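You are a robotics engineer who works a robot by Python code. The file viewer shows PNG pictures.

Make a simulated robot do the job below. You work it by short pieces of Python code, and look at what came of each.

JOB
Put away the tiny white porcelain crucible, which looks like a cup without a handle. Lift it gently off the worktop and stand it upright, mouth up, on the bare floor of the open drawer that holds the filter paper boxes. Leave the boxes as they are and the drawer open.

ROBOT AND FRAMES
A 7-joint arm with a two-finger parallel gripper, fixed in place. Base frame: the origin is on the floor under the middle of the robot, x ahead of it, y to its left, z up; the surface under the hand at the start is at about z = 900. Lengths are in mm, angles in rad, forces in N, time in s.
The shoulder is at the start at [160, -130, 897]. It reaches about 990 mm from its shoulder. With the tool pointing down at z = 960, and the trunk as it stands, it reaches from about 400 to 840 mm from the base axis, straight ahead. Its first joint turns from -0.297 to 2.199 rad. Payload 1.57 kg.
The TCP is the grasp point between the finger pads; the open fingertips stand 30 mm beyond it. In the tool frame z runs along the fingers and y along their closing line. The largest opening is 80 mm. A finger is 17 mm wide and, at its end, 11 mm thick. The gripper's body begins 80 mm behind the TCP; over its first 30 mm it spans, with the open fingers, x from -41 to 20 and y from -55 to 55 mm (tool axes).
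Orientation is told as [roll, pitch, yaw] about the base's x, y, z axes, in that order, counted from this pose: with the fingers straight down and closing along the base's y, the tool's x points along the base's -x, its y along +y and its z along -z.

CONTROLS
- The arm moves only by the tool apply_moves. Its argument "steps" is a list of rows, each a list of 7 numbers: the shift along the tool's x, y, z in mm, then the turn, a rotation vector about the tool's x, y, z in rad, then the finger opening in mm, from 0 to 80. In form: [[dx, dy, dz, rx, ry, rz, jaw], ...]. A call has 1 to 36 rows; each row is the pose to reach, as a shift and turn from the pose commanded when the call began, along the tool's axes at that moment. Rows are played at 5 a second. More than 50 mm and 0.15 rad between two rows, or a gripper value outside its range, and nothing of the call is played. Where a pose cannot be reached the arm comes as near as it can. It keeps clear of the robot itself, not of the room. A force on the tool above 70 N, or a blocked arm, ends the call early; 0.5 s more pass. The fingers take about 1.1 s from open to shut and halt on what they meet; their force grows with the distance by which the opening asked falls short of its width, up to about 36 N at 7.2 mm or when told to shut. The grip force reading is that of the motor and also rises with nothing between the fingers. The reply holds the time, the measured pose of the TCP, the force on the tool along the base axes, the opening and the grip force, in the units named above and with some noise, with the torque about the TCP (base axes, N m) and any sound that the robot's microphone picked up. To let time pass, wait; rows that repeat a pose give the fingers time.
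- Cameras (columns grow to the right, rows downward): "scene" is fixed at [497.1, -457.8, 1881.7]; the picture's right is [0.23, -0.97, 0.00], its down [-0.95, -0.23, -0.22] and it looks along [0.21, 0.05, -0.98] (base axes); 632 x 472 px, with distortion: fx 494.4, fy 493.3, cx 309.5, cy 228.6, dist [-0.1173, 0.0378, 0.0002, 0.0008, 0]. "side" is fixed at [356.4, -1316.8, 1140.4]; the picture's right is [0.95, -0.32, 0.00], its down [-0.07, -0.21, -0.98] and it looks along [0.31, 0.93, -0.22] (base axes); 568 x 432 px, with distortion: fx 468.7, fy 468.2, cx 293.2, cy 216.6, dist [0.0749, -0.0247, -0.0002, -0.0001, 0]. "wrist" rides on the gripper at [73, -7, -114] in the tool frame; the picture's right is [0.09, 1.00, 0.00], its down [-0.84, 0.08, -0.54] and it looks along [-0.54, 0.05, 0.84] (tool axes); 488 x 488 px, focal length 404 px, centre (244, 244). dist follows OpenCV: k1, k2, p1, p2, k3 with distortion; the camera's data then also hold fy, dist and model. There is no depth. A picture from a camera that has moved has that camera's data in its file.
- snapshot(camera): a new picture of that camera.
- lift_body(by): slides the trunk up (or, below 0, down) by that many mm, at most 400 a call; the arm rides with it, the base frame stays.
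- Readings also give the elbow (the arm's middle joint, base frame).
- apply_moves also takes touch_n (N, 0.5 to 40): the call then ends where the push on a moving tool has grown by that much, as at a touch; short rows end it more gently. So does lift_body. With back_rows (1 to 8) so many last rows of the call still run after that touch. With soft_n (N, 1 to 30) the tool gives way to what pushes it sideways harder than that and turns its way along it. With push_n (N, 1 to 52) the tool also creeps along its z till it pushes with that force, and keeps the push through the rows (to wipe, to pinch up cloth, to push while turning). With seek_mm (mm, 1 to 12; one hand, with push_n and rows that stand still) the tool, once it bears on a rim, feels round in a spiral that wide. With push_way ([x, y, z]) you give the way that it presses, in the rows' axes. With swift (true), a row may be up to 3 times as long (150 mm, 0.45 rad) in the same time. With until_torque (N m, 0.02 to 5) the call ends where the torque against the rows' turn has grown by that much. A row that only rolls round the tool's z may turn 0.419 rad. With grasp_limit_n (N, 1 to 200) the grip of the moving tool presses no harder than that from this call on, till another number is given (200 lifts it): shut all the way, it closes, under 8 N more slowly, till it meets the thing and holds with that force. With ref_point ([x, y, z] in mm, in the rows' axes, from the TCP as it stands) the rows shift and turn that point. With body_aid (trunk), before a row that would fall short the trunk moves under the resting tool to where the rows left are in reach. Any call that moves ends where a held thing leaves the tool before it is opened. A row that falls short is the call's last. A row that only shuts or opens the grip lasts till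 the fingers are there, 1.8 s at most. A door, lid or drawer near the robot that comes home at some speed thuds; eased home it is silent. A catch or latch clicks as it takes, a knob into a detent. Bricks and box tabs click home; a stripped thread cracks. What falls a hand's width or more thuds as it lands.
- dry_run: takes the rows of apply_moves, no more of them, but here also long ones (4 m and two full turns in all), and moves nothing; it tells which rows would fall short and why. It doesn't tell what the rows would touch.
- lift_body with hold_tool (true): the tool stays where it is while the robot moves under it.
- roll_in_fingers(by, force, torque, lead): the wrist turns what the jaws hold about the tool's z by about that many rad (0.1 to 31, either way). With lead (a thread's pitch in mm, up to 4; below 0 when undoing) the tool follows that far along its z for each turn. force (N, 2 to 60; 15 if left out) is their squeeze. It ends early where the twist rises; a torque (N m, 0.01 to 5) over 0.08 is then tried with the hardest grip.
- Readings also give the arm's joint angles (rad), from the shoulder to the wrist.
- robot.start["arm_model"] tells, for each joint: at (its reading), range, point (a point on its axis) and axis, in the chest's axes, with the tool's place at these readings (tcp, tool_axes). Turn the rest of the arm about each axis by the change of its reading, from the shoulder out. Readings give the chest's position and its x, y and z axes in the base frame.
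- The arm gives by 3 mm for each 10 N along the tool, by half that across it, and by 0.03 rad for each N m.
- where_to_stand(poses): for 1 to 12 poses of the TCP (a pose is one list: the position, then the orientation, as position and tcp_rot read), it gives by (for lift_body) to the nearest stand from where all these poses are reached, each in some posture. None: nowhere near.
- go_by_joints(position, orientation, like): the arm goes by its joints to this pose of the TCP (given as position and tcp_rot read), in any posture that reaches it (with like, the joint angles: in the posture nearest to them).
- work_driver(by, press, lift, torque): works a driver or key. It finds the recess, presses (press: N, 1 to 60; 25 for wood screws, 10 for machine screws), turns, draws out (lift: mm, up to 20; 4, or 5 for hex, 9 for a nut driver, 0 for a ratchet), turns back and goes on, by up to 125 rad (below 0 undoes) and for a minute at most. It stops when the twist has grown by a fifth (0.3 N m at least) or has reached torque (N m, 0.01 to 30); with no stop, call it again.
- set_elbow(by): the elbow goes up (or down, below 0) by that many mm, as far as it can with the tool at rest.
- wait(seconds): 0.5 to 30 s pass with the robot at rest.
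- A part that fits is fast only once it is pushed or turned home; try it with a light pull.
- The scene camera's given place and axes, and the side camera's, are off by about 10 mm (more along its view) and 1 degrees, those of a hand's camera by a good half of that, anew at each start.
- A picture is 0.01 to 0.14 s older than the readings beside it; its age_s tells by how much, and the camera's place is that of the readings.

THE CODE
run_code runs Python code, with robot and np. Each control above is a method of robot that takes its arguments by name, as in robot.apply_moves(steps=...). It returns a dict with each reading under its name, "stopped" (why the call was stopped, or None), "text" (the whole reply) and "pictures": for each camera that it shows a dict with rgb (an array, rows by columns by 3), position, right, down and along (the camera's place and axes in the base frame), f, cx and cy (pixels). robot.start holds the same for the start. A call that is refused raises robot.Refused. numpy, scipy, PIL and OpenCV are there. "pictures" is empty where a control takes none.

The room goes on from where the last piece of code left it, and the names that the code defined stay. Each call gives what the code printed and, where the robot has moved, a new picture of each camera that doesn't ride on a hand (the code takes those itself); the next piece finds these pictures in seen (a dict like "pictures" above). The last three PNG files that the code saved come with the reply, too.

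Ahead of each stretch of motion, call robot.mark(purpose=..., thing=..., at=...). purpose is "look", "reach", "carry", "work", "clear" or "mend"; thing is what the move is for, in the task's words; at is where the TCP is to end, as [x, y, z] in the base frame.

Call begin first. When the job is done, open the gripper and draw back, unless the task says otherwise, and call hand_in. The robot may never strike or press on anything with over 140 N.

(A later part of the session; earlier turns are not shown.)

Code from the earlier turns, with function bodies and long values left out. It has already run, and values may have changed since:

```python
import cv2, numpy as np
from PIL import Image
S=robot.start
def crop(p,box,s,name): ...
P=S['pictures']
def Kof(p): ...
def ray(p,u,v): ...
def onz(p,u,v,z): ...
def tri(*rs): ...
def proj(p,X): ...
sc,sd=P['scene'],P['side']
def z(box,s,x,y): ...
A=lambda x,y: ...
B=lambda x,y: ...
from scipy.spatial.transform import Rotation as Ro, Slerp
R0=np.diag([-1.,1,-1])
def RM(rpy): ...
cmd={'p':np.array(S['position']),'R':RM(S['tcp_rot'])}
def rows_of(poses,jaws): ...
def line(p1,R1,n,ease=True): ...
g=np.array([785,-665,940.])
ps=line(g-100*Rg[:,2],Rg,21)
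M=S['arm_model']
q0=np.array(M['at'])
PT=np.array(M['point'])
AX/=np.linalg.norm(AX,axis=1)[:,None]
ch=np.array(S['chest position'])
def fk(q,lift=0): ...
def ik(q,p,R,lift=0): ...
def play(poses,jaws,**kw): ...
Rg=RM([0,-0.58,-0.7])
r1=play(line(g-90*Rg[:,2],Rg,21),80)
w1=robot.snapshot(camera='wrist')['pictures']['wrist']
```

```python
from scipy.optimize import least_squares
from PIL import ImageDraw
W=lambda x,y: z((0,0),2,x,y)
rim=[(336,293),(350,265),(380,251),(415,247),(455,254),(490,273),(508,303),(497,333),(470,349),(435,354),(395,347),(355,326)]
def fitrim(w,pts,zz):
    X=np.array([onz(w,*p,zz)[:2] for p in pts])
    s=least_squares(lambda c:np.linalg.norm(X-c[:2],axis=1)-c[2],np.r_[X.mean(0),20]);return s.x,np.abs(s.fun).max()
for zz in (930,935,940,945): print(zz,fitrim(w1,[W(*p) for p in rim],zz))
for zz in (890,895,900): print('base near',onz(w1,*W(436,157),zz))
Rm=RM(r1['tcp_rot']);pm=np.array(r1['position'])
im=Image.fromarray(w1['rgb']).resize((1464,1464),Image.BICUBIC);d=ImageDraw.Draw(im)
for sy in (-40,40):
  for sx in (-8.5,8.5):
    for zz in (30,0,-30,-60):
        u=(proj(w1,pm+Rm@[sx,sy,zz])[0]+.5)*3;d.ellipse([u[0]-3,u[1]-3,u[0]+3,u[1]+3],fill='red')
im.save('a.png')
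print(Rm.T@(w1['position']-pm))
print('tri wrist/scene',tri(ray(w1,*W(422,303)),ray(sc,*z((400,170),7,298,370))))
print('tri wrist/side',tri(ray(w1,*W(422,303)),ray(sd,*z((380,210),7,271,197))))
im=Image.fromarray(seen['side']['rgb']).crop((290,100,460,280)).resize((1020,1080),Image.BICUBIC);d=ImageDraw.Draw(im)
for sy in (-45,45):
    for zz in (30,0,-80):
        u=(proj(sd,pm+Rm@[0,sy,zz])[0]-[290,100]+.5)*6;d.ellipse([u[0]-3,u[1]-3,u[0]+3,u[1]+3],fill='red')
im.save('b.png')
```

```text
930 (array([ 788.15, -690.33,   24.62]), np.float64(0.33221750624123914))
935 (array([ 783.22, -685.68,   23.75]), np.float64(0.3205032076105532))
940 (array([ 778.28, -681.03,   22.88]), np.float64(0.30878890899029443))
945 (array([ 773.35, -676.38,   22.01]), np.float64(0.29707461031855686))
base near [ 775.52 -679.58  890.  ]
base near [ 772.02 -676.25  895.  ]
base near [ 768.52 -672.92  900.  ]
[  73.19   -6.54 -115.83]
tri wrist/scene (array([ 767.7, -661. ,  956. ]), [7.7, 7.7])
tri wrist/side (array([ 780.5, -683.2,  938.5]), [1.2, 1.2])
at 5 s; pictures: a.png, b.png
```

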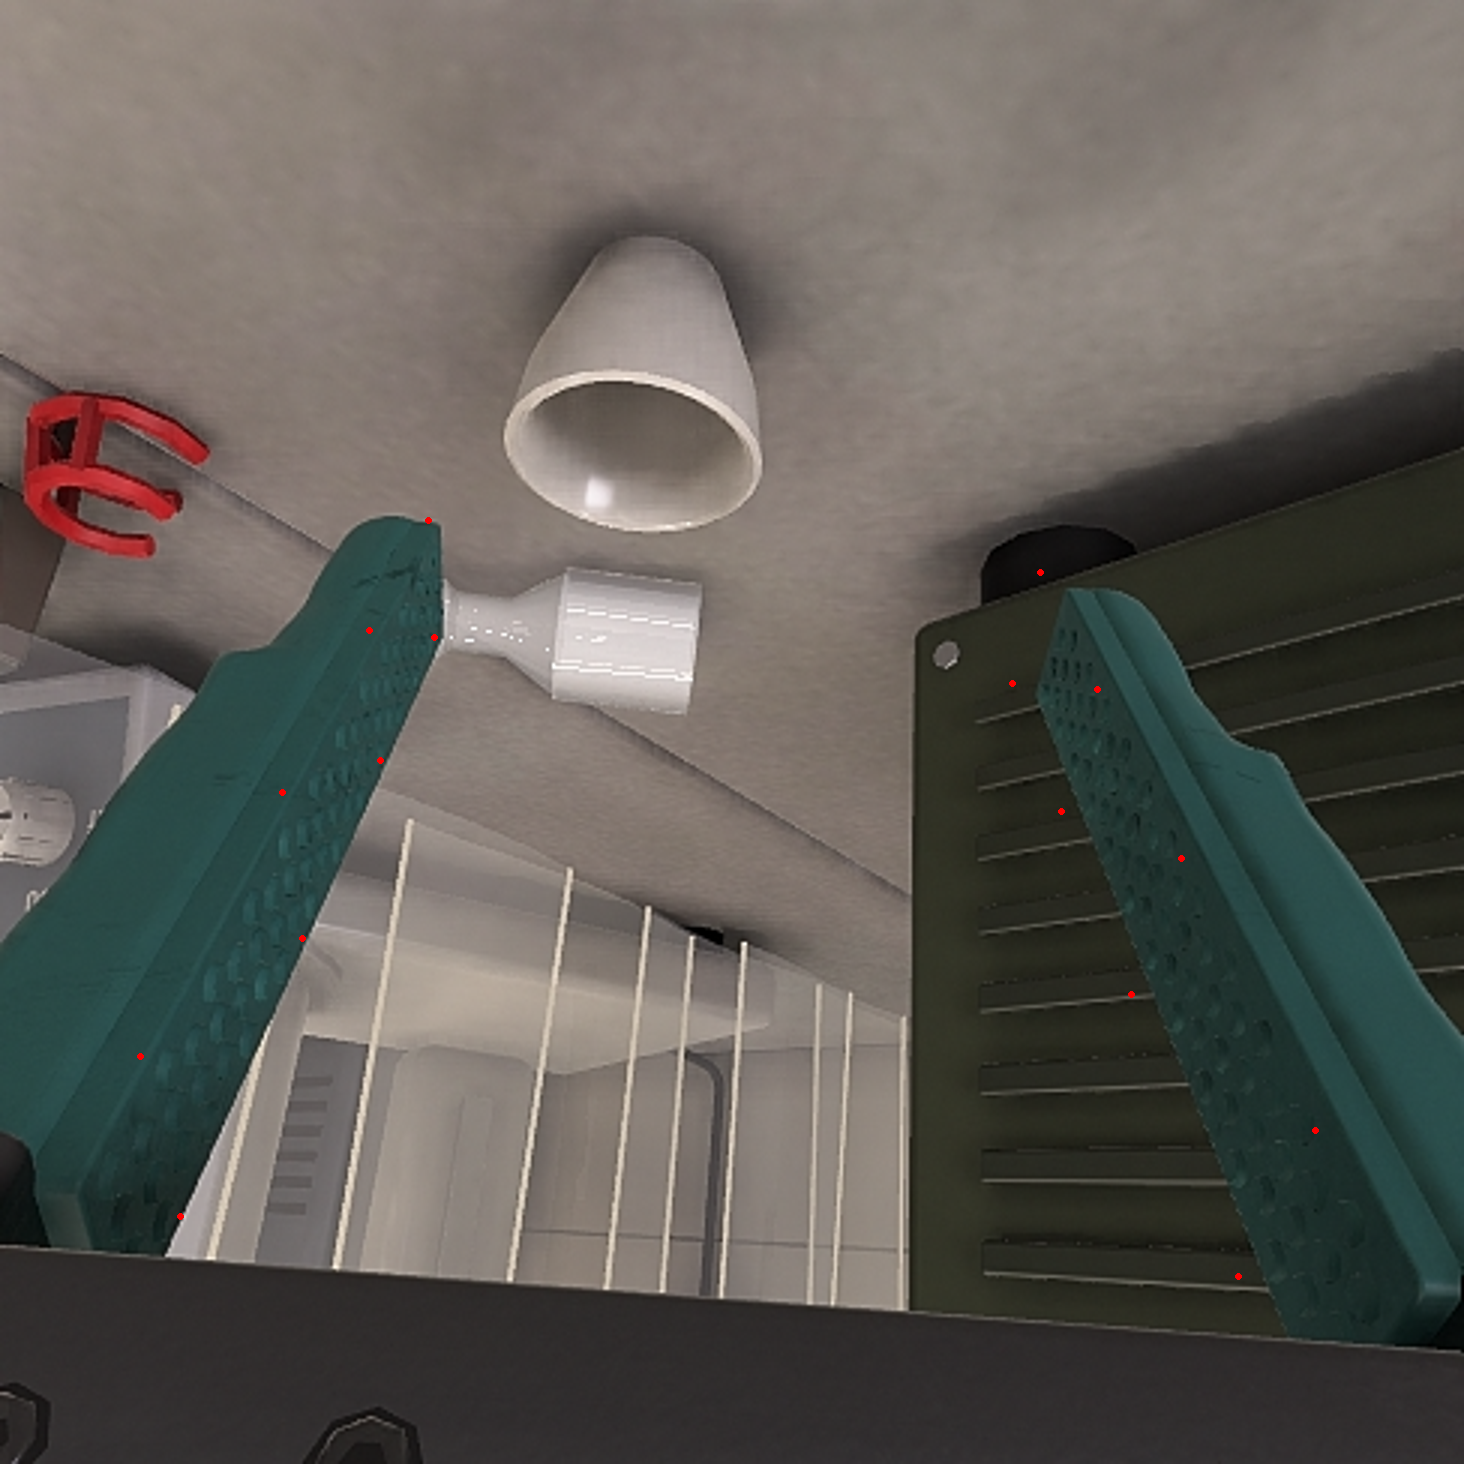

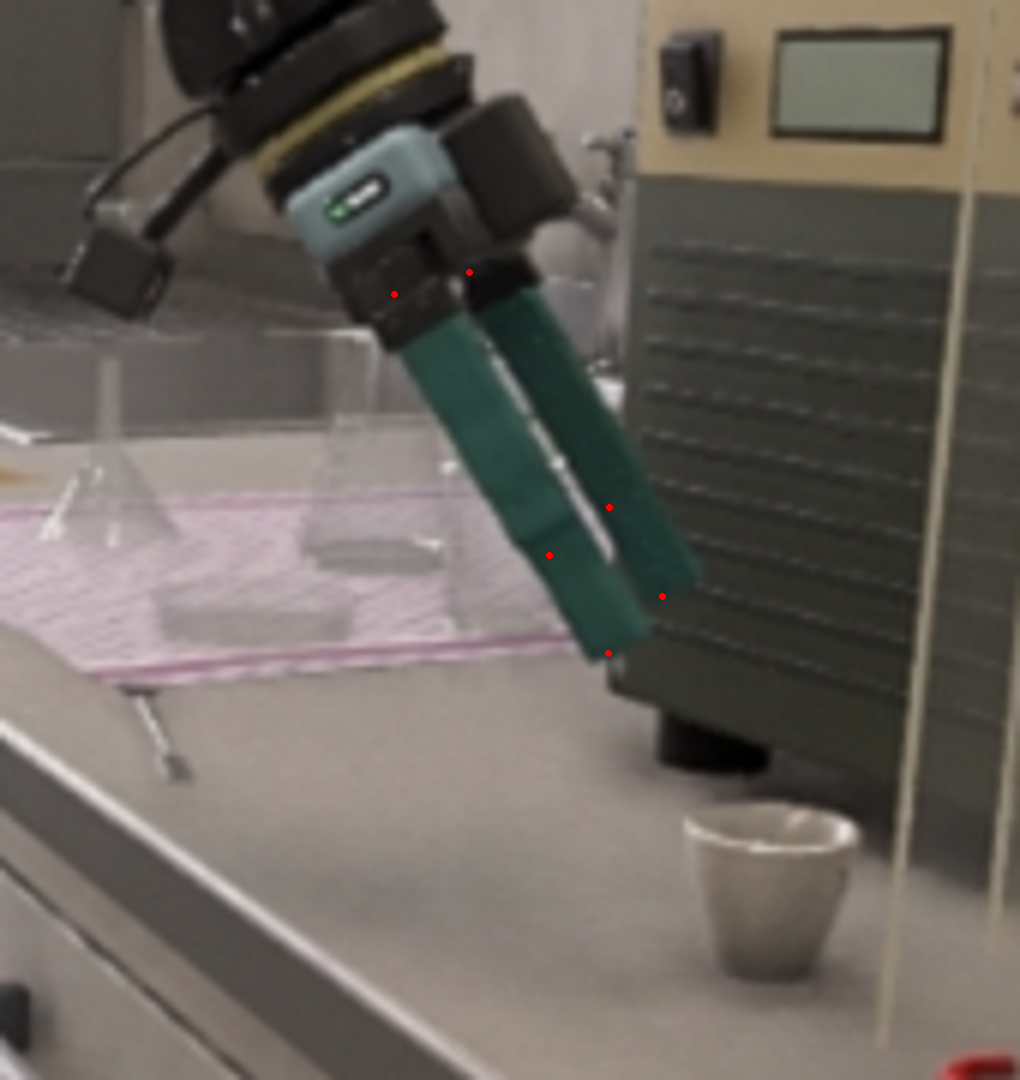

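```python
c=np.array([777.5,-684,934.]); g=c-7*Rg[:,2]
dl=Rg.T@(g-cmd['p']);print(g,dl)
ss=lambda t:(lambda t:t*t*(3-2*t))(np.clip(t,0,1))
ps=[(cmd['p']+Rg@(dl*[ss(t/.7),ss(t/.7),ss(t)]),Rg) for t in np.arange(1,10)/9]
dr=robot.dry_run(steps=rows_of(ps+[(g+[-3,3,30],Rg)],[80]*10))['text'];print(dr)
if 'every row' in dr:
    robot.mark(purpose='reach',thing='white porcelain crucible',at=[float(v) for v in g])
    r2=play(ps,80)
    w2=robot.snapshot(camera='wrist')['pictures']['wrist'];crop(w2,(0,0,488,488),2,'a.png')
    s2=robot.snapshot(camera='side')['pictures']['side'];crop(s2,(340,160,470,290),7,'b.png')
```

```text
[ 774.57 -681.53  939.86] [ -2.15 -19.36  91.58]
every row is in reach
clock: 7.4
position: [775.1, -681.6, 940.0]
tcp_rot: [0.006, -0.582, -0.707]
contact_force: [-0.4, 0.6, -1.2]
ft_torque: [0.01, -0.02, 0.0]
grip_width: 79.9
grasp_force: 0.1
joint angles: [0.716, 0.918, -0.061, 0.707, 0.089, 0.935, -0.065]
elbow: [417.2, -358.5, 1110.7]
joints allow a turn about the tool's z of: [3.316, -3.142]
trunk travel left (down, up): [-472.0, 318.0]
chest position: [160.9, -0.6, 897.0]
chest axes: [[1.0, 0.0, -0.0006], [0.0, 1.0, 0.0004], [0.0006, -0.0004, 1.0]]
at 8 s; pictures: scene, side, a.png, b.png
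```

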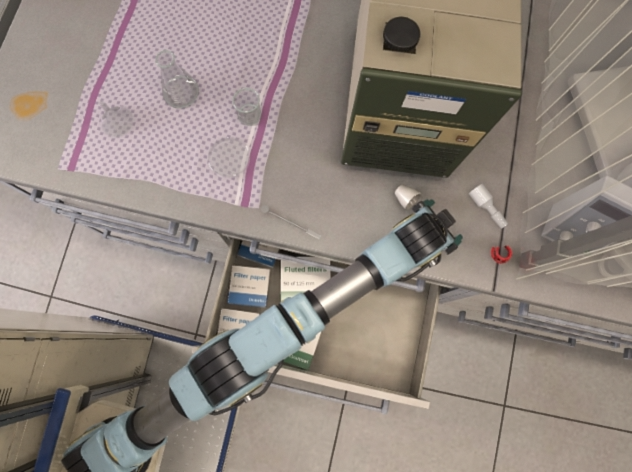

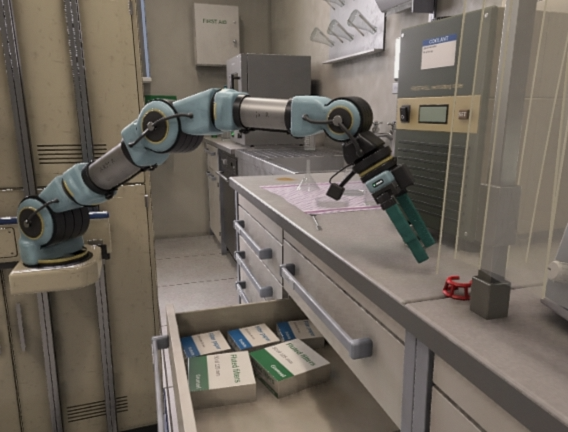

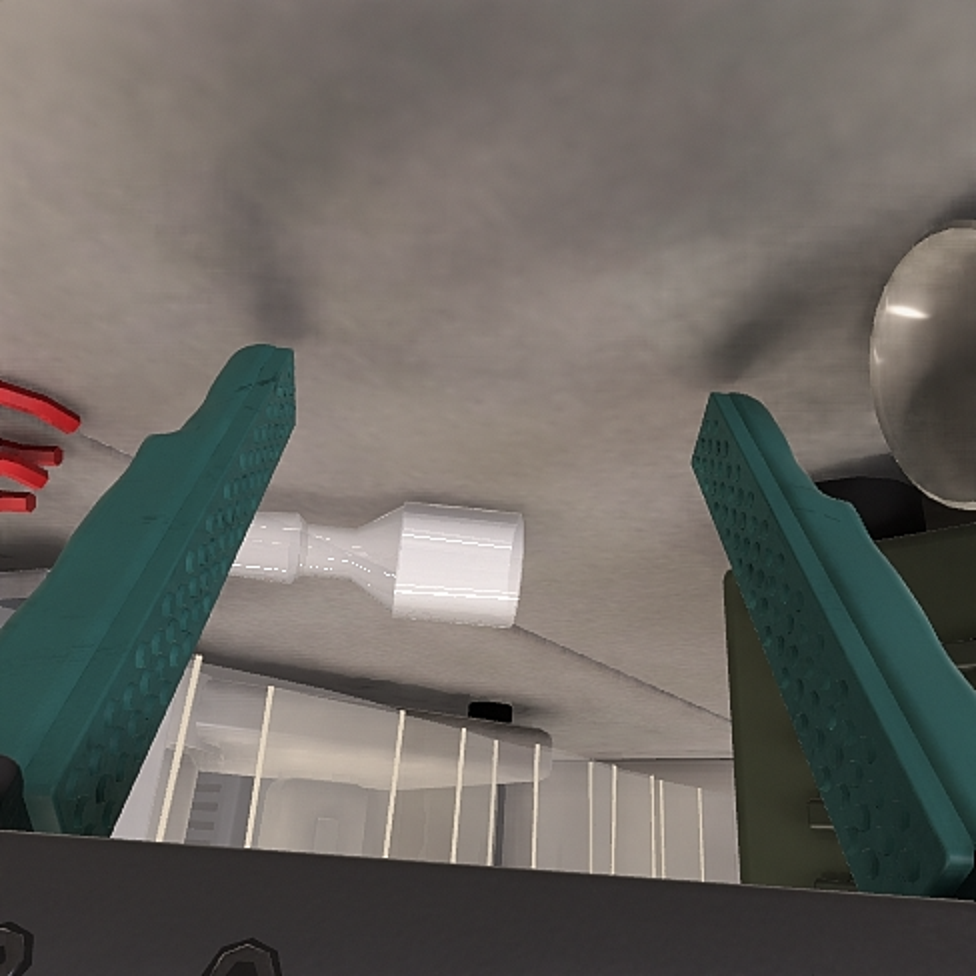

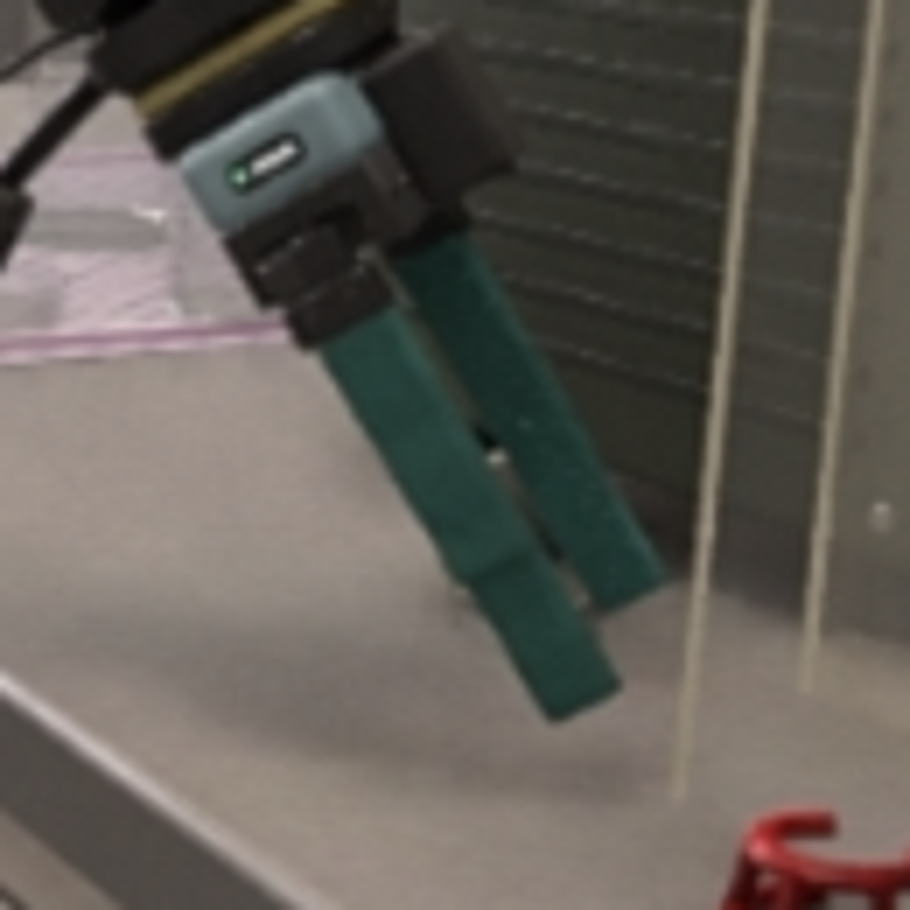

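```python
def avg(cam,n=6):
    L=[robot.snapshot(camera=cam)['pictures'][cam] for _ in range(n)]
    p=dict(L[-1]);p['rgb']=np.mean([l['rgb'] for l in L],0).round().astype(np.uint8);return p
old=seen['scene']
sc3=avg('scene');w3=avg('wrist',2)
crop(old,(370,160,470,250),10,'a.png');crop(sc3,(370,160,470,250),10,'b.png');crop(w3,(0,0,488,488),2,'c.png')
```

```text
at 8 s; pictures: a.png, b.png, c.png
```

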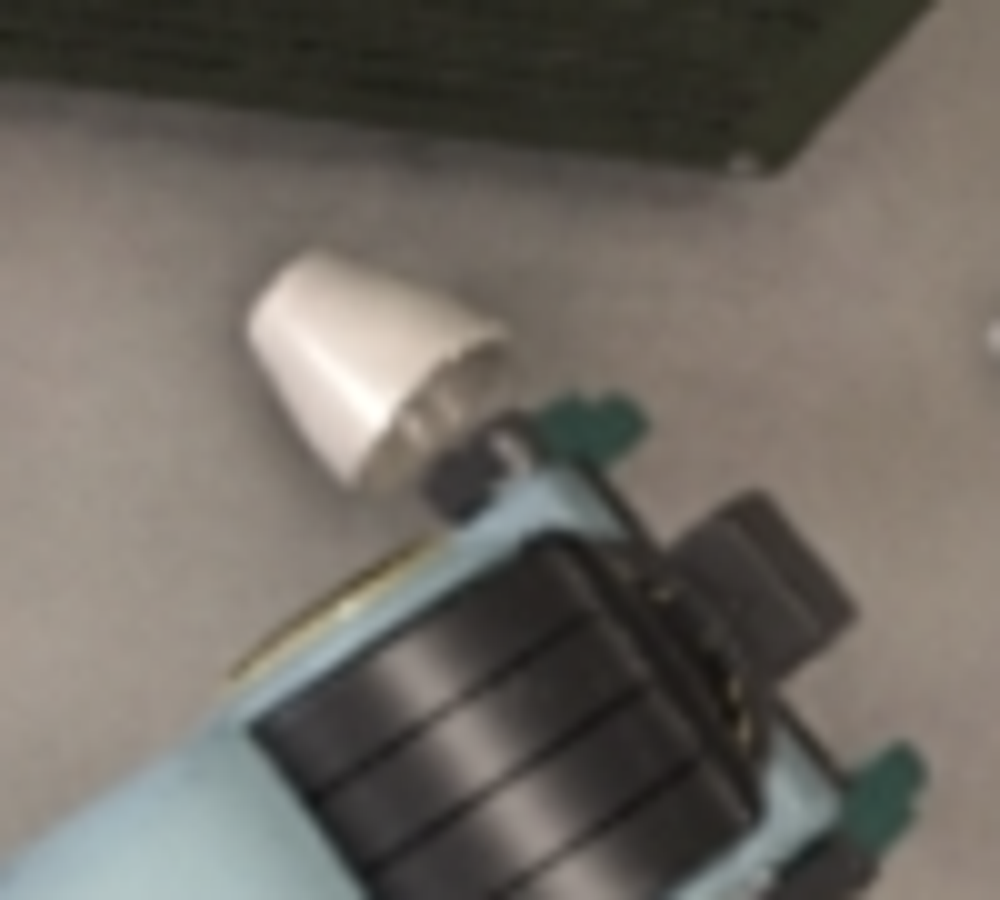

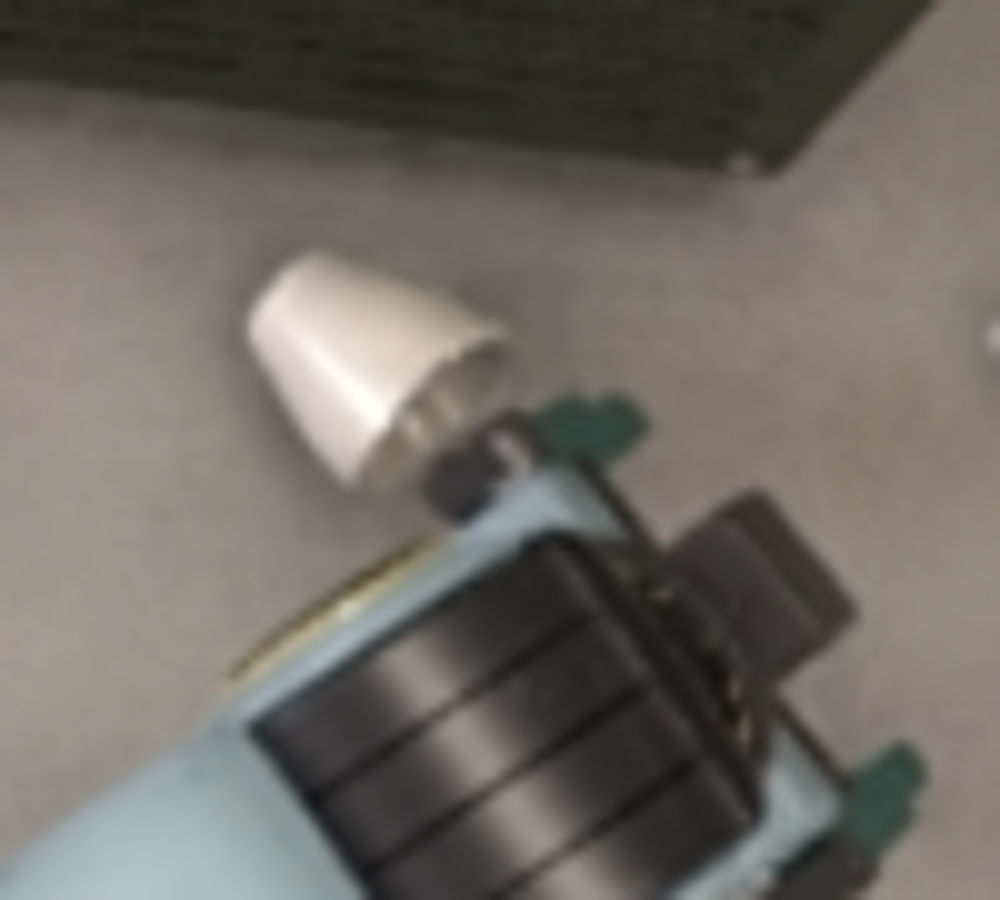

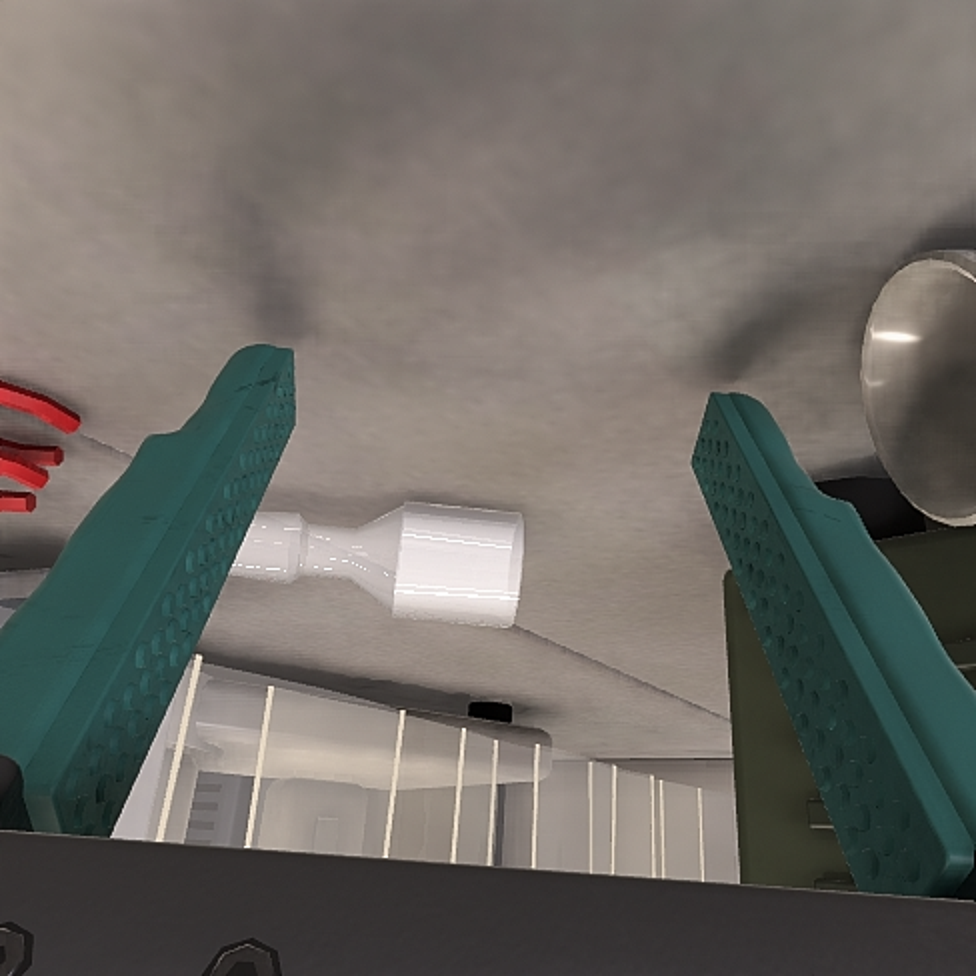

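```python
off=np.array([777.5,-684,937])-onz(sc,*z((400,170),7,298,370),937);print('off',off)
C=lambda x,y,zz: onz(sc,*z((370,160),10,x,y),zz)+off
ra,rb=C(350,488,920),C(510,335,920);ba,bb=C(247,322,910),C(315,252,910)
rc=(ra+rb)/2;bc=(ba+bb)/2
print(ra,rb,np.linalg.norm(ra-rb),ba,bb,np.linalg.norm(ba-bb));print(rc,bc,rc-bc,np.degrees(np.arctan2(*(rc-bc)[[1,0]])),np.degrees(np.arctan2(*(rb-ra)[[1,0]])))
print('cooler bottom',C(775,175,920),C(0,80,920),onz(sc,342,164,920)+off)
print('finger tips scene',C(630,420,915),C(910,765,915),np.array(r2['position'])+RM(r2['tcp_rot'])@[0,45,30],np.array(r2['position'])+RM(r2['tcp_rot'])@[0,-45,30])
print('adapter corners',tri(ray(w1,*W(467,391)),ray(w2,*W(523,514))),tri(ray(w1,*W(378,380)),ray(w2,*W(406,504))))
print('clip tip',tri(ray(w1,*W(135,303)),ray(w2,*W(76,425))))
print('cooler corner',tri(ray(w1,*W(612,418)),ray(w2,*W(727,572))))
w4=avg('wrist',1);print(np.abs(w4['rgb'].astype(float)-w3['rgb'])[110:270,420:].mean(),np.abs(w2['rgb'].astype(float)-w3['rgb'])[110:270,420:].mean())
crop(w4,(368,100,488,280),6,'a.png')
```

```text
off [ -1.6 -24.1   0. ]
[ 793.38 -607.63  920.  ] [ 833.01 -633.44  920.  ] 47.2969721030651 [ 826.28 -581.42  910.  ] [ 844.51 -592.21  910.  ] 21.184752357954892
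[ 813.2  -620.53  920.  ] [ 835.39 -586.81  910.  ] [-22.19 -33.72  10.  ] -123.34938238787613 -33.080600158010846
cooler bottom [ 880.26 -680.93  920.  ] [ 861.99 -520.59  920.  ] [ 856.09 -463.71  920.  ]
finger tips scene [ 822.79 -661.67  915.  ] [ 765.02 -730.44  915.  ] [ 816.87 -657.86  915.17] [ 758.64 -726.48  914.71]
adapter corners (array([ 874.2, -742. ,  898.1]), [0.5, 0.5]) (array([ 846.4, -766.8,  899.8]), [0.7, 0.7])
clip tip (array([ 759.4, -801.5,  903.5]), [0.7, 0.7])
cooler corner (array([ 883.4, -680.1,  924.1]), [0.9, 0.9])
9.009375 14.204779411764706
at 8 s; pictures: a.png
```

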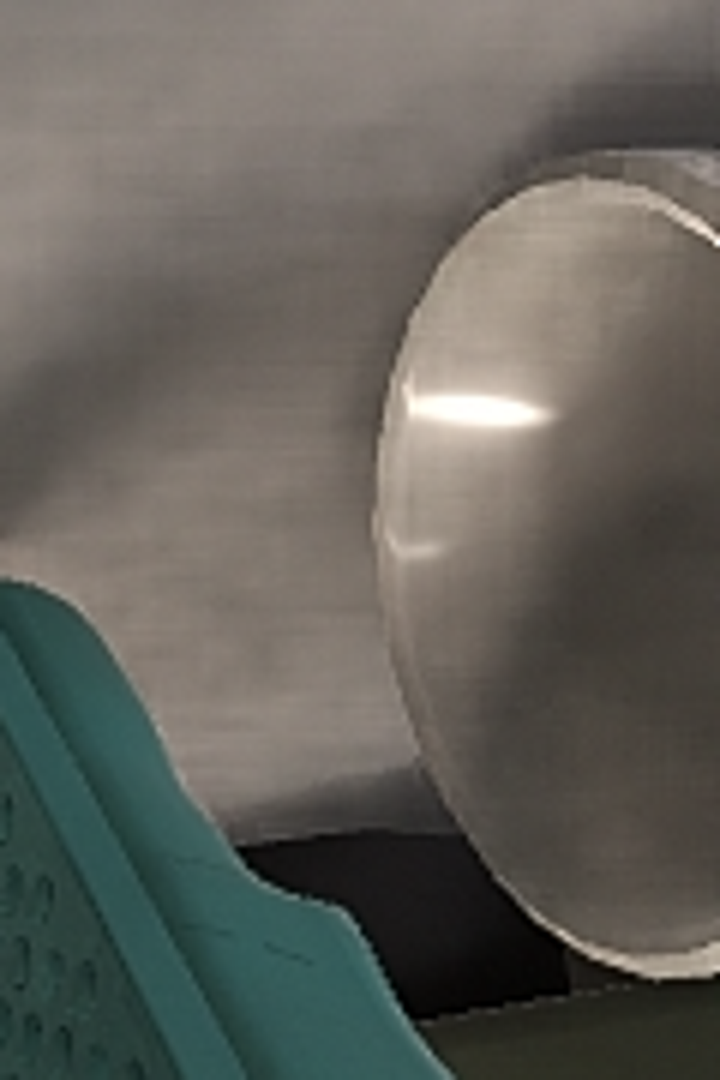

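```python
ims=[w2['rgb'][100:290,400:],w3['rgb'][100:290,400:],w4['rgb'][100:290,400:]]
for i in range(4):
    r=robot.wait(seconds=0.6);w=robot.snapshot(camera='wrist')['pictures']['wrist'];ims.append(w['rgb'][100:290,400:])
print(r['text'])
im=Image.fromarray(np.hstack(ims));im.resize((im.width*2,im.height*2),Image.BICUBIC).save('a.png')
sc4=avg('scene',1);crop(sc4,(370,160,470,250),10,'b.png')
```

```text
clock: 10.1
position: [775.0, -681.5, 940.2]
tcp_rot: [0.006, -0.583, -0.705]
contact_force: [-0.9, -0.1, 0.3]
mean force: [-0.16, 0.1, 0.19]
ft_torque: [-0.01, 0.01, -0.01]
grip_width: 79.9
grasp_force: 0.1
joint angles: [0.716, 0.918, -0.061, 0.709, 0.089, 0.934, -0.065]
elbow: [417.2, -358.5, 1110.7]
trunk travel left (down, up): [-472.0, 318.0]
chest position: [160.9, -0.6, 897.0]
chest axes: [[1.0, 0.0, -0.0006], [0.0, 1.0, 0.0004], [0.0006, -0.0004, 1.0]]
at 10 s; pictures: scene, side, a.png, b.png
```

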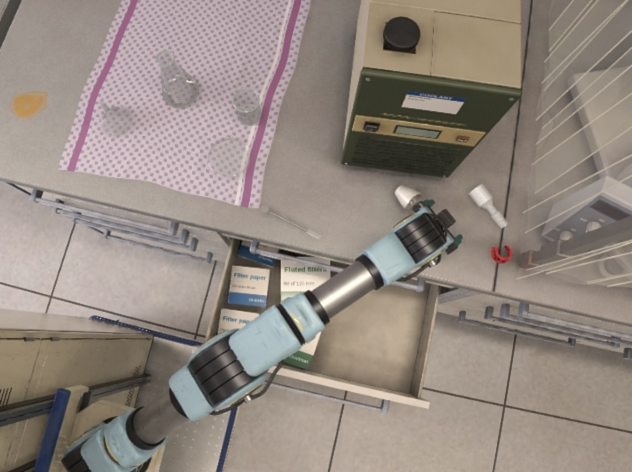

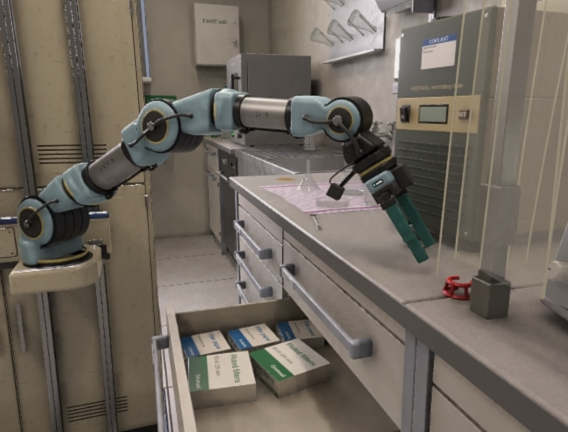

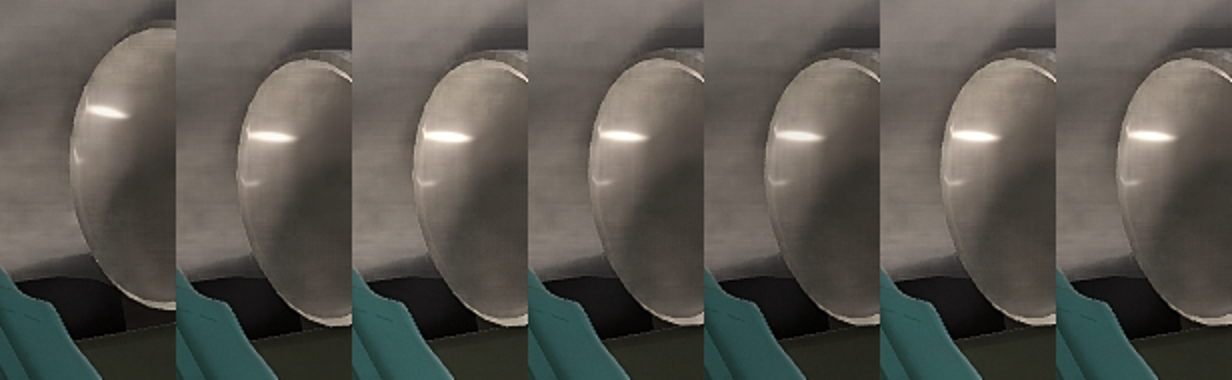

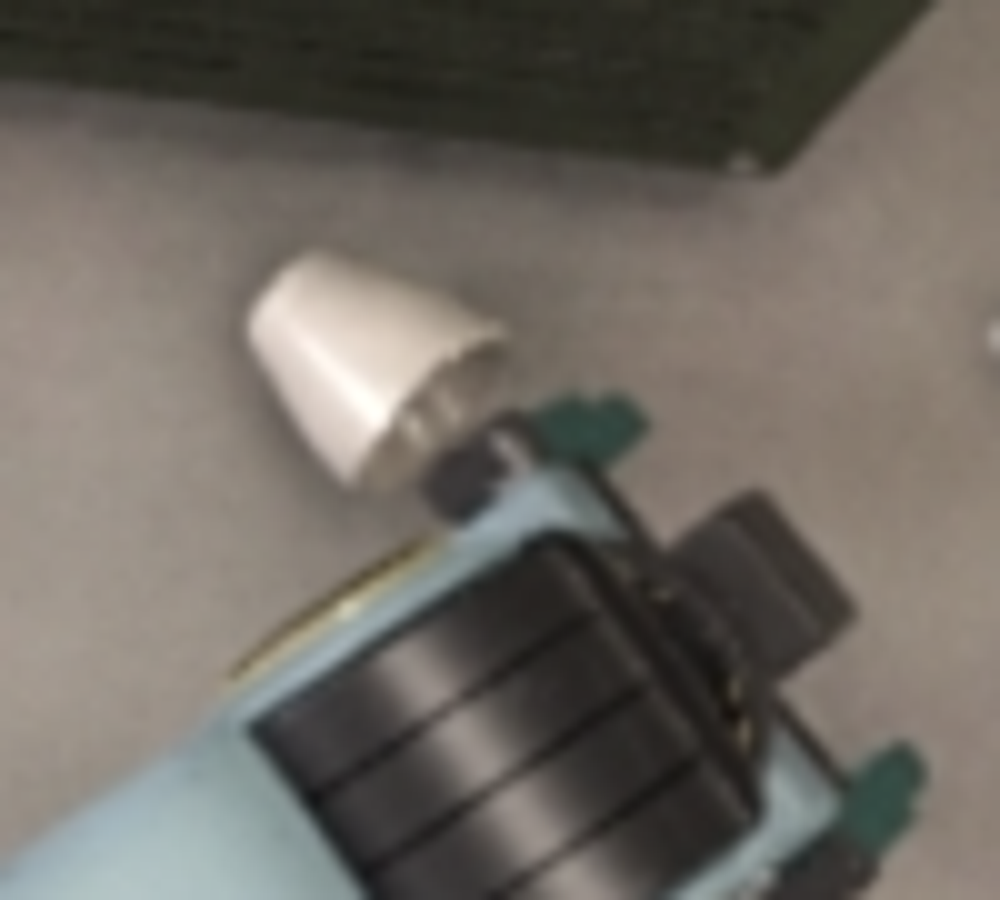

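```python
rc=np.array([812,-619,921.])
def frame(az,el):
    a=np.array([np.cos(el)*np.cos(az),np.cos(el)*np.sin(az),np.sin(el)]);h=np.array([np.sin(az),-np.cos(az),0]);u=np.cross(h,a);return a,u*np.sign(u[2]),h
a,u,h=frame(np.radians(-123),np.radians(14));print(a,u,h)
def graspR(th,ph,side,fr=None):
    a_,u_,h_=fr or (a,u,h)
    th,ph=np.radians([th,ph]);n=np.cos(ph)*u_+np.sin(ph)*h_
    t=-(np.cos(th)*a_+np.sin(th)*n);x=side*(np.sin(th)*a_-np.cos(th)*n)
    return np.c_[x,np.cross(t,x),t]
def placeR(th,az,side):
    th,az=np.radians([th,az]);n=-np.array([np.cos(az),np.sin(az),0]);a_=np.array([0,0,1.])
    t=-(np.cos(th)*a_+np.sin(th)*n);x=side*(np.sin(th)*a_-np.cos(th)*n)
    return np.c_[x,np.cross(t,x),t]
def rpy(R): return Ro.from_matrix(R@R0).as_euler('xyz')
def seg(p0,Ra,p1,Rb,n):
    sl=Slerp([0,1],Ro.from_matrix([Ra,Rb]));return [(p0+(p1-p0)*s,sl(s).as_matrix()) for s in np.arange(1,n+1)/n]
L=220
for side,th,ph,az in ((1,63,19,-85),(1,63,19,-65),(-1,55,22,-85)):
    G=graspR(th,ph,side);Pp=placeR(th,az,side);gp=rc-23*G[:,2];pp=np.array([545,-700,611])-23*Pp[:,2]
    low=min((gp+G@[sx,sy,30])[2] for sx in(-8.5,8.5) for sy in(-39.5,39.5))
    print('--',side,th,ph,az,'low',round(low,1),rpy(G),rpy(Pp),'cam',pp+Pp@[73,-7,-114],robot.where_to_stand(poses=[list(gp)+list(rpy(G))])['text'],robot.where_to_stand(poses=[list(pp)+list(rpy(Pp))])['text'])
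    q=np.array(r['joint angles']);p,R=cmd['p']+[0,0,L],cmd['R']
    for p1,R1 in [(gp-60*G[:,2],G),(gp,G),(gp-50*G[:,2],G),(np.r_[pp[:2],900],Pp),(pp,Pp)]:
        for i,(pa,Ra) in enumerate(seg(p,R,p1,R1,12)):
            q,e=ik(q,pa,Ra,L)
            if i==11 or (R1 is Pp and R is G and i%3==2): pts=fk(q,L)[2];print(pa.round(),q,round(e,3),pts[3].round(),pts[5].round(),np.linalg.norm(pts[5]-pts[1]).round())
        p,R=p1,R1
```

```text
[-0.53 -0.81  0.24] [0.13 0.2  0.97] [-0.84  0.54  0.  ]
-- 1 63 19 -85 low 900.3 [-0.33 -0.2   1.15] [0.   1.1  1.66] cam [ 544.22 -610.8   738.24] by: None by: 0.0
[ 781. -622.  998.] [ 0.89  1.15  0.43  0.7  -0.12  1.07 -1.82] 0.0 [ 413. -416. 1251.] [ 697. -632. 1207.] 741.0
[ 803. -620.  942.] [ 0.84  1.28  0.42  0.58 -0.13  1.06 -1.82] 0.0 [ 436. -414. 1200.] [ 720. -629. 1151.] 751.0
[ 785. -622.  989.] [ 0.88  1.17  0.43  0.69 -0.12  1.06 -1.82] 0.0 [ 417. -416. 1243.] [ 701. -631. 1197.] 742.0
[ 724. -636.  967.] [ 0.86  0.97  0.26  1.13 -0.31  0.73 -1.79] 0.0 [ 397. -392. 1314.] [ 667. -586. 1178.] 685.0
[ 664. -651.  944.] [ 0.68  0.87 -0.06  1.44 -0.56  0.43 -1.61] 0.0 [ 416. -342. 1348.] [ 628. -541. 1138.] 624.0
[ 604. -665.  922.] [ 0.24  1.01 -0.72  1.69 -0.74  0.04 -1.27] 0.0 [ 500. -240. 1307.] [ 582. -504. 1077.] 565.0
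[ 543. -680.  900.] [-0.06  1.53 -1.23  1.86 -0.44 -0.32 -1.2 ] 0.0 [ 564. -143. 1122.] [ 526. -480. 1002.] 519.0
[ 543. -680.  621.] [-0.01  2.14 -1.2   1.36 -0.06 -0.09 -1.02] 0.0 [ 491. -162.  888.] [ 526. -480.  724.] 641.0
-- 1 63 19 -65 low 900.3 [-0.33 -0.2   1.15] [0.   1.1  2.01] cam [ 513.76 -616.45  738.24] by: None by: 0.0
[ 781. -622.  998.] [ 0.89  1.15  0.43  0.7  -0.12  1.07 -1.82] 0.0 [ 413. -416. 1251.] [ 697. -632. 1207.] 741.0
[ 803. -620.  942.] [ 0.84  1.28  0.42  0.58 -0.13  1.06 -1.82] 0.0 [ 436. -414. 1200.] [ 720. -629. 1151.] 751.0
[ 785. -622.  989.] [ 0.88  1.17  0.43  0.69 -0.12  1.06 -1.82] 0.0 [ 417. -416. 1243.] [ 701. -631. 1197.] 742.0
[ 723. -637.  967.] [ 0.9   0.95  0.3   1.18 -0.3   0.66 -1.89] 0.0 [ 384. -399. 1320.] [ 653. -588. 1175.] 675.0
[ 661. -652.  944.] [ 0.75  0.83 -0.01  1.53 -0.55  0.25 -1.79] 0.0 [ 395. -353. 1359.] [ 595. -547. 1133.] 603.0
[ 598. -667.  922.] [ 0.29  0.97 -0.72  1.8  -0.49 -0.29 -1.75] 0.0 [ 486. -257. 1319.] [ 528. -516. 1073.] 535.0
[ 536. -681.  900.] [ 0.13  1.31 -1.03  1.98 -0.13 -0.77 -1.95] 0.0 [ 546. -215. 1200.] [ 452. -500. 1002.] 485.0
[ 536. -681.  621.] [ 0.2   1.92 -0.89  1.48  0.42 -0.7  -2.06] 0.0 [ 516. -233.  956.] [ 452. -500.  724.] 614.0
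-- -1 55 22 -85 low 897.8 [ 0.39  0.32 -1.92] [-0.   -0.96 -1.48] cam [ 524.6  -547.1   629.78] by: None by: 0.0
[ 774. -631.  994.] [ 0.81  1.15 -0.    0.69  0.5   1.12  1.  ] 0.0 [ 425. -407. 1247.] [ 670. -664. 1191.] 742.0
[ 801. -622.  941.] [ 0.77  1.28 -0.01  0.56  0.5   1.1   1.03] 0.0 [ 444. -407. 1196.] [ 698. -655. 1138.] 752.0
[ 778. -630.  985.] [ 0.8   1.17 -0.    0.67  0.5   1.11  1.  ] 0.0 [ 428. -408. 1239.] [ 675. -662. 1182.] 743.0
[ 720. -643.  964.] [ 0.73  0.98 -0.12  1.09  0.37  0.79  0.86] 0.0 [ 422. -372. 1309.] [ 645. -618. 1175.] 691.0
[ 661. -655.  942.] [ 0.6   0.89 -0.29  1.39  0.21  0.45  0.84] 0.0 [ 432. -330. 1340.] [ 613. -572. 1146.] 633.0
[ 602. -668.  921.] [ 0.38  0.94 -0.58  1.64  0.1   0.12  0.9 ] 0.0 [ 470. -277. 1330.] [ 574. -530. 1096.] 576.0
[ 543. -681.  900.] [ 0.15  1.16 -0.89  1.83  0.16 -0.21  0.94] 0.0 [ 529. -219. 1256.] [ 527. -498. 1029.] 527.0
[ 543. -681.  624.] [ 0.17  1.84 -0.9   1.39  0.53 -0.21  1.09] 0.0 [ 531. -225.  988.] [ 527. -498.  753.] 635.0
at 10 s; pictures: scene, side
```

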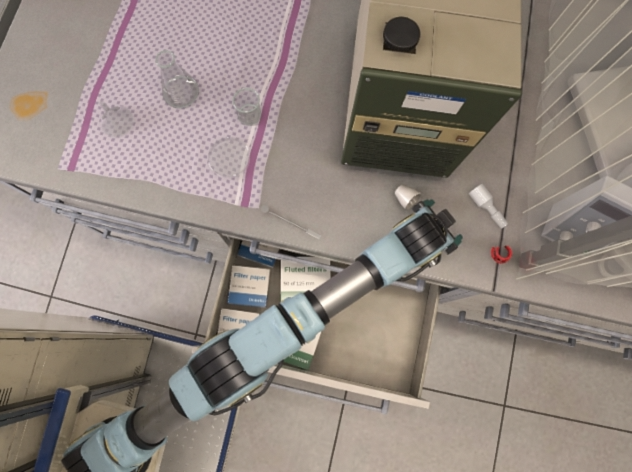

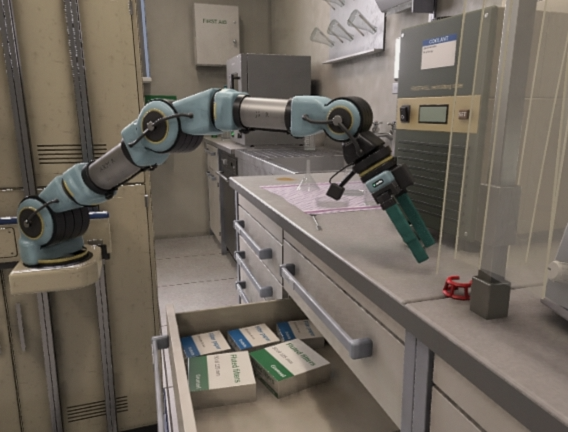

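```python
def adj(p,v):
    q=dict(p);Bm=np.c_[p['right'],p['down'],p['along']];q['position']=np.array(p['position'])+Bm@v[:3]
    Bn=Bm@Ro.from_rotvec(v[3:]).as_matrix();q['right'],q['down'],q['along']=Bn.T;return q
def tp(r,v): return np.array(r['position'])+RM(r['tcp_rot'])@np.array(v,float)
Az=lambda x,y:z((180,210),4,x,y);Bz=lambda x,y:z((140,230),4,x,y);W3=lambda x,y:z((0,0),3,x,y)
cams={'sc':(sc,0),'sd':(sd,1),'w0':(P['wrist'],2),'w1':(w1,2),'w2':(w2,2)}
known=[('w1',tp(r1,[8,-40,30]),W3(438,524),1),('w1',tp(r1,[-8,-40,30]),W3(443,637),1),('w1',tp(r1,[8,40,30]),W3(1069,589),1),('w1',tp(r1,[-8,40,30]),W3(1037,695),1),
 ('sd',tp(r1,[0,-48,30]),z((290,100),6,620,648),.7),('sd',tp(r1,[0,42,30]),z((290,100),6,675,592),.7),
 ('sd',tp(r2,[0,-48,30]),z((340,160),7,587,705),.7),('sd',tp(r2,[0,42,30]),z((340,160),7,637,597),.7),('sd',tp(S,[0,-45,30]),(274,110),2),
 ('sc',tp(r2,[0,45,30]),z((370,160),10,625,420),1.2),('sc',tp(r2,[0,-45,30]),z((370,160),10,903,770),1.2),('sc',tp(S,[0,-45,30]),(112,153),2)]
free={'rim':[('sc',z((400,170),7,298,370)),('sd',z((380,210),7,271,197)),('w1',W(422,304))],
 'box1a':[('sc',Az(578,447)),('sd',Bz(463,615))],'box1b':[('sc',Az(389,382)),('sd',Bz(432,483))],'box2':[('sc',Az(604,383)),('sd',Bz(553,603))],
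 'blue1':[('sc',Az(318,414)),('sd',Bz(363,475))],'blue2':[('sc',Az(361,237)),('sd',Bz(560,441))],'frontfar':[('sc',Az(52,560)),('sd',Bz(116,297))],
 'hnear':[('sc',Az(957,318)),('sd',Bz(850,450))],'hfar':[('sc',Az(290,165)),('sd',Bz(568,145))],
 'seam':[('sc',(494,291)),('sd',z((380,210),7,170,655))],
 'screw':[('sc',z((370,160),10,743,165)),('sd',z((380,210),7,600,163)),('w1',W(631,436))],
 'towelL':[('sc',(59,168)),('sd',(260,187)),('w0',W(884,218))],
 'clip':[('w1',W(135,303)),('w2',W(76,425))],'ad1':[('w1',W(467,391)),('w2',W(523,514))],'ad2':[('w1',W(378,380)),('w2',W(406,504))]}
def BA():
    names=list(free);X0=np.array([tri(*[ray(cams[c][0],*uv) for c,uv in free[n]])[0] for n in names])
    sig=np.array([[7,7,15,.012,.012,.012]]*2+[[4,4,7,.007,.007,.007]])
    def res(x):
        v=x[:18].reshape(3,6);cc={k:adj(p,v[i]*sig[i]) for k,(p,i) in cams.items()};X=x[18:].reshape(-1,3);o=[x[:18]]
        for c,Xk,uv,s in known:o.append((proj(cc[c],Xk)[0]-uv)/s)
        for n,Xn in zip(names,X):
            for c,uv in free[n]:o.append((proj(cc[c],Xn)[0]-uv)/1.)
        return np.concatenate(o)
    s=least_squares(res,np.r_[np.zeros(18),X0.ravel()],loss='soft_l1');V=s.x[:18].reshape(3,6)*sig
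    print(V[:,:3],np.degrees(V[:,3:]),'rms',s.fun[18:].std(),np.abs(s.fun[18:]).max())
    return V,dict(zip(names,s.x[18:].reshape(-1,3)))
V,PTS=BA()
for n,x in PTS.items():print(n,x)
scA,sdA=adj(sc,V[0]),adj(sd,V[1])
for n,uv in (('box1a',Bz(463,682)),('box2',Bz(553,673))): print('floor',tri(ray(sdA,*uv),(PTS[n],np.array([0,0,1.]))))
for n,aa,zz in (('wall top fr',(950,745),660),('wall top br',(1027,305),660),('floor fr',(920,735),575),('floor br',(997,300),575),('front inner r',(998,768),685),('front inner l',(55,545),685)):print(n,onz(scA,*Az(*aa),zz))
C=lambda x,y,zz: onz(scA,*z((370,160),10,x,y),zz)
print('rc',(C(350,488,922)+C(510,335,922))/2)
for th,ph in ((63,19),(63,17),(66,17),(66,15.5),(60,19)):
    G=graspR(th,ph,1);gp=rc-23.5*G[:,2]
    print(th,ph,round(min((gp+G@[sx,sy,30])[2] for sx in(-8.5,8.5) for sy in(-39,39)),1),np.linalg.norm((gp-225*G[:,2])[:2]-[160,-131]).round(),robot.dry_run(steps=rows_of([(gp,G)],[60]))['text'])
```

```text
[[  2.32   0.08 -20.72]
 [  1.96   0.93  -5.37]
 [ -1.44  -0.98   4.93]] [[-0.45  0.73  0.31]
 [-0.   -0.56  0.32]
 [ 0.21 -0.25 -0.86]] rms 0.4055285708942678 1.2825643765540444
rim [ 776.18 -683.31  939.28]
box1a [ 540.36 -503.53  615.8 ]
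box1b [ 553.15 -375.66  618.04]
box2 [ 584.23 -510.79  617.65]
blue1 [ 522.18 -334.98  607.71]
blue2 [ 640.6  -334.14  608.26]
frontfar [ 397.41 -206.68  682.68]
hnear [ 655.94 -694.08  778.33]
hfar [ 654.61 -301.6   780.43]
seam [ 667.5  -823.78  896.  ]
screw [ 874.48 -671.49  934.66]
towelL [715.21 141.82 900.51]
clip [ 761.9  -809.28  900.13]
ad1 [ 873.76 -745.57  895.36]
ad2 [ 846.95 -770.97  897.12]
floor (array([ 539.9, -503.4,  579.5]), [0.4, 0.4])
floor (array([ 584. , -510.7,  579.5]), [0.2, 0.2])
wall top fr [ 412.72 -763.77  660.  ]
wall top br [ 689.06 -760.21  660.  ]
floor fr [ 409.3  -763.88  575.  ]
floor br [ 701.24 -759.93  575.  ]
front inner r [ 407.23 -788.74  685.  ]
front inner l [ 407.22 -206.57  685.  ]
rc [ 810.73 -617.56  922.  ]
63 19 900.9 749.0 would fall short: row 1 (row 1: the arm is stretched; short by 20.0 mm and 0.541 rad; the last pose is in reach with the trunk moved by 100.0 mm; with body_aid the robot looks for a place from which the rows are in reach)
63 17 902.1 756.0 would fall short: row 1 (row 1: the arm is stretched; short by 26.0 mm and 0.681 rad; the last pose is in reach with the trunk moved by 150.0 mm; with body_aid the robot looks for a place from which the rows are in reach)
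66 17 902.5 753.0 would fall short: row 1 (row 1: the arm is stretched; short by 26.0 mm and 0.698 rad; the last pose is in reach with the trunk moved by 150.0 mm; with body_aid the robot looks for a place from which the rows are in reach)
66 15.5 903.3 758.0 would fall short: row 1 (row 1: the arm is stretched; short by 29.0 mm and 0.75 rad; the last pose is in reach with the trunk moved by 200.0 mm; with body_aid the robot looks for a place from which the rows are in reach)
60 19 900.6 753.0 would fall short: row 1 (row 1: the arm is stretched; short by 20.0 mm and 0.541 rad; the last pose is in reach with the trunk moved by 150.0 mm; with body_aid the robot looks for a place from which the rows are in reach)
at 10 s; pictures: scene, side
```

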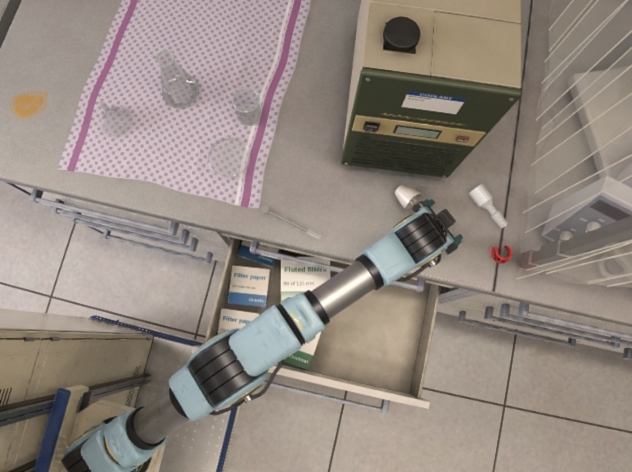

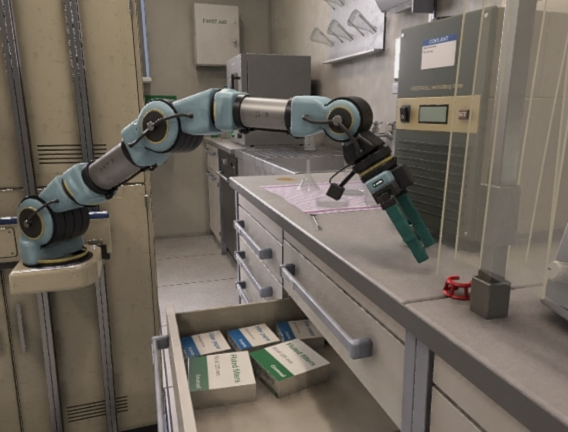

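```python
rc=np.array([811,-618,921.]);G=graspR(65,17,1);gp=rc-23.5*G[:,2]
robot.mark(purpose='mend',thing='white porcelain crucible lying on its side',at=[float(v) for v in gp])
r=robot.lift_body(by=200);print(r['text'])
cmd['p']=cmd['p']+[0,0,r['position'][2]-940.2]
ps=line(gp-50*G[:,2],G,20)
dr=robot.dry_run(steps=rows_of(ps+[(gp,G)],[60]*21))['text'];print(dr)
if 'every row' in dr and not r['stopped']:
    r5=play(ps,list(np.linspace(79,58,20)))
    w5=avg('wrist',3);crop(w5,(0,0,488,488),3,'a.png')
    s5=avg('side',3);crop(s5,(360,160,470,270),9,'b.png')
```

```text
clock: 12.9
position: [775.3, -682.3, 1140.7]
tcp_rot: [0.003, -0.581, -0.705]
contact_force: [-0.4, -0.3, 0.3]
ft_torque: [-0.01, 0.01, -0.01]
grip_width: 79.9
grasp_force: 0.2
joint angles: [0.712, 0.918, -0.068, 0.71, 0.094, 0.934, -0.066]
elbow: [419.0, -357.0, 1311.9]
trunk travel left (down, up): [-672.0, 118.0]
chest position: [160.3, -0.1, 1096.0]
chest axes: [[1.0, 0.0, -0.0006], [0.0, 1.0, 0.0004], [0.0006, -0.0004, 1.0]]
every row is in reach
clock: 17.4
position: [788.4, -619.7, 991.4]
tcp_rot: [-0.297, -0.176, 1.12]
contact_force: [0.0, -0.2, -1.0]
ft_torque: [0.01, -0.02, -0.01]
grip_width: 58.1
grasp_force: 0.0
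joint angles: [0.833, 1.164, 0.372, 0.593, -0.108, 1.162, -1.784]
elbow: [428.5, -407.0, 1225.1]
joints allow a turn about the tool's z of: [5.061, -1.222]
trunk travel left (down, up): [-672.0, 118.0]
chest position: [160.2, -0.1, 1095.9]
chest axes: [[1.0, 0.0, -0.0006], [0.0, 1.0, 0.0005], [0.0006, -0.0005, 1.0]]
at 17 s; pictures: scene, side, a.png, b.png
```

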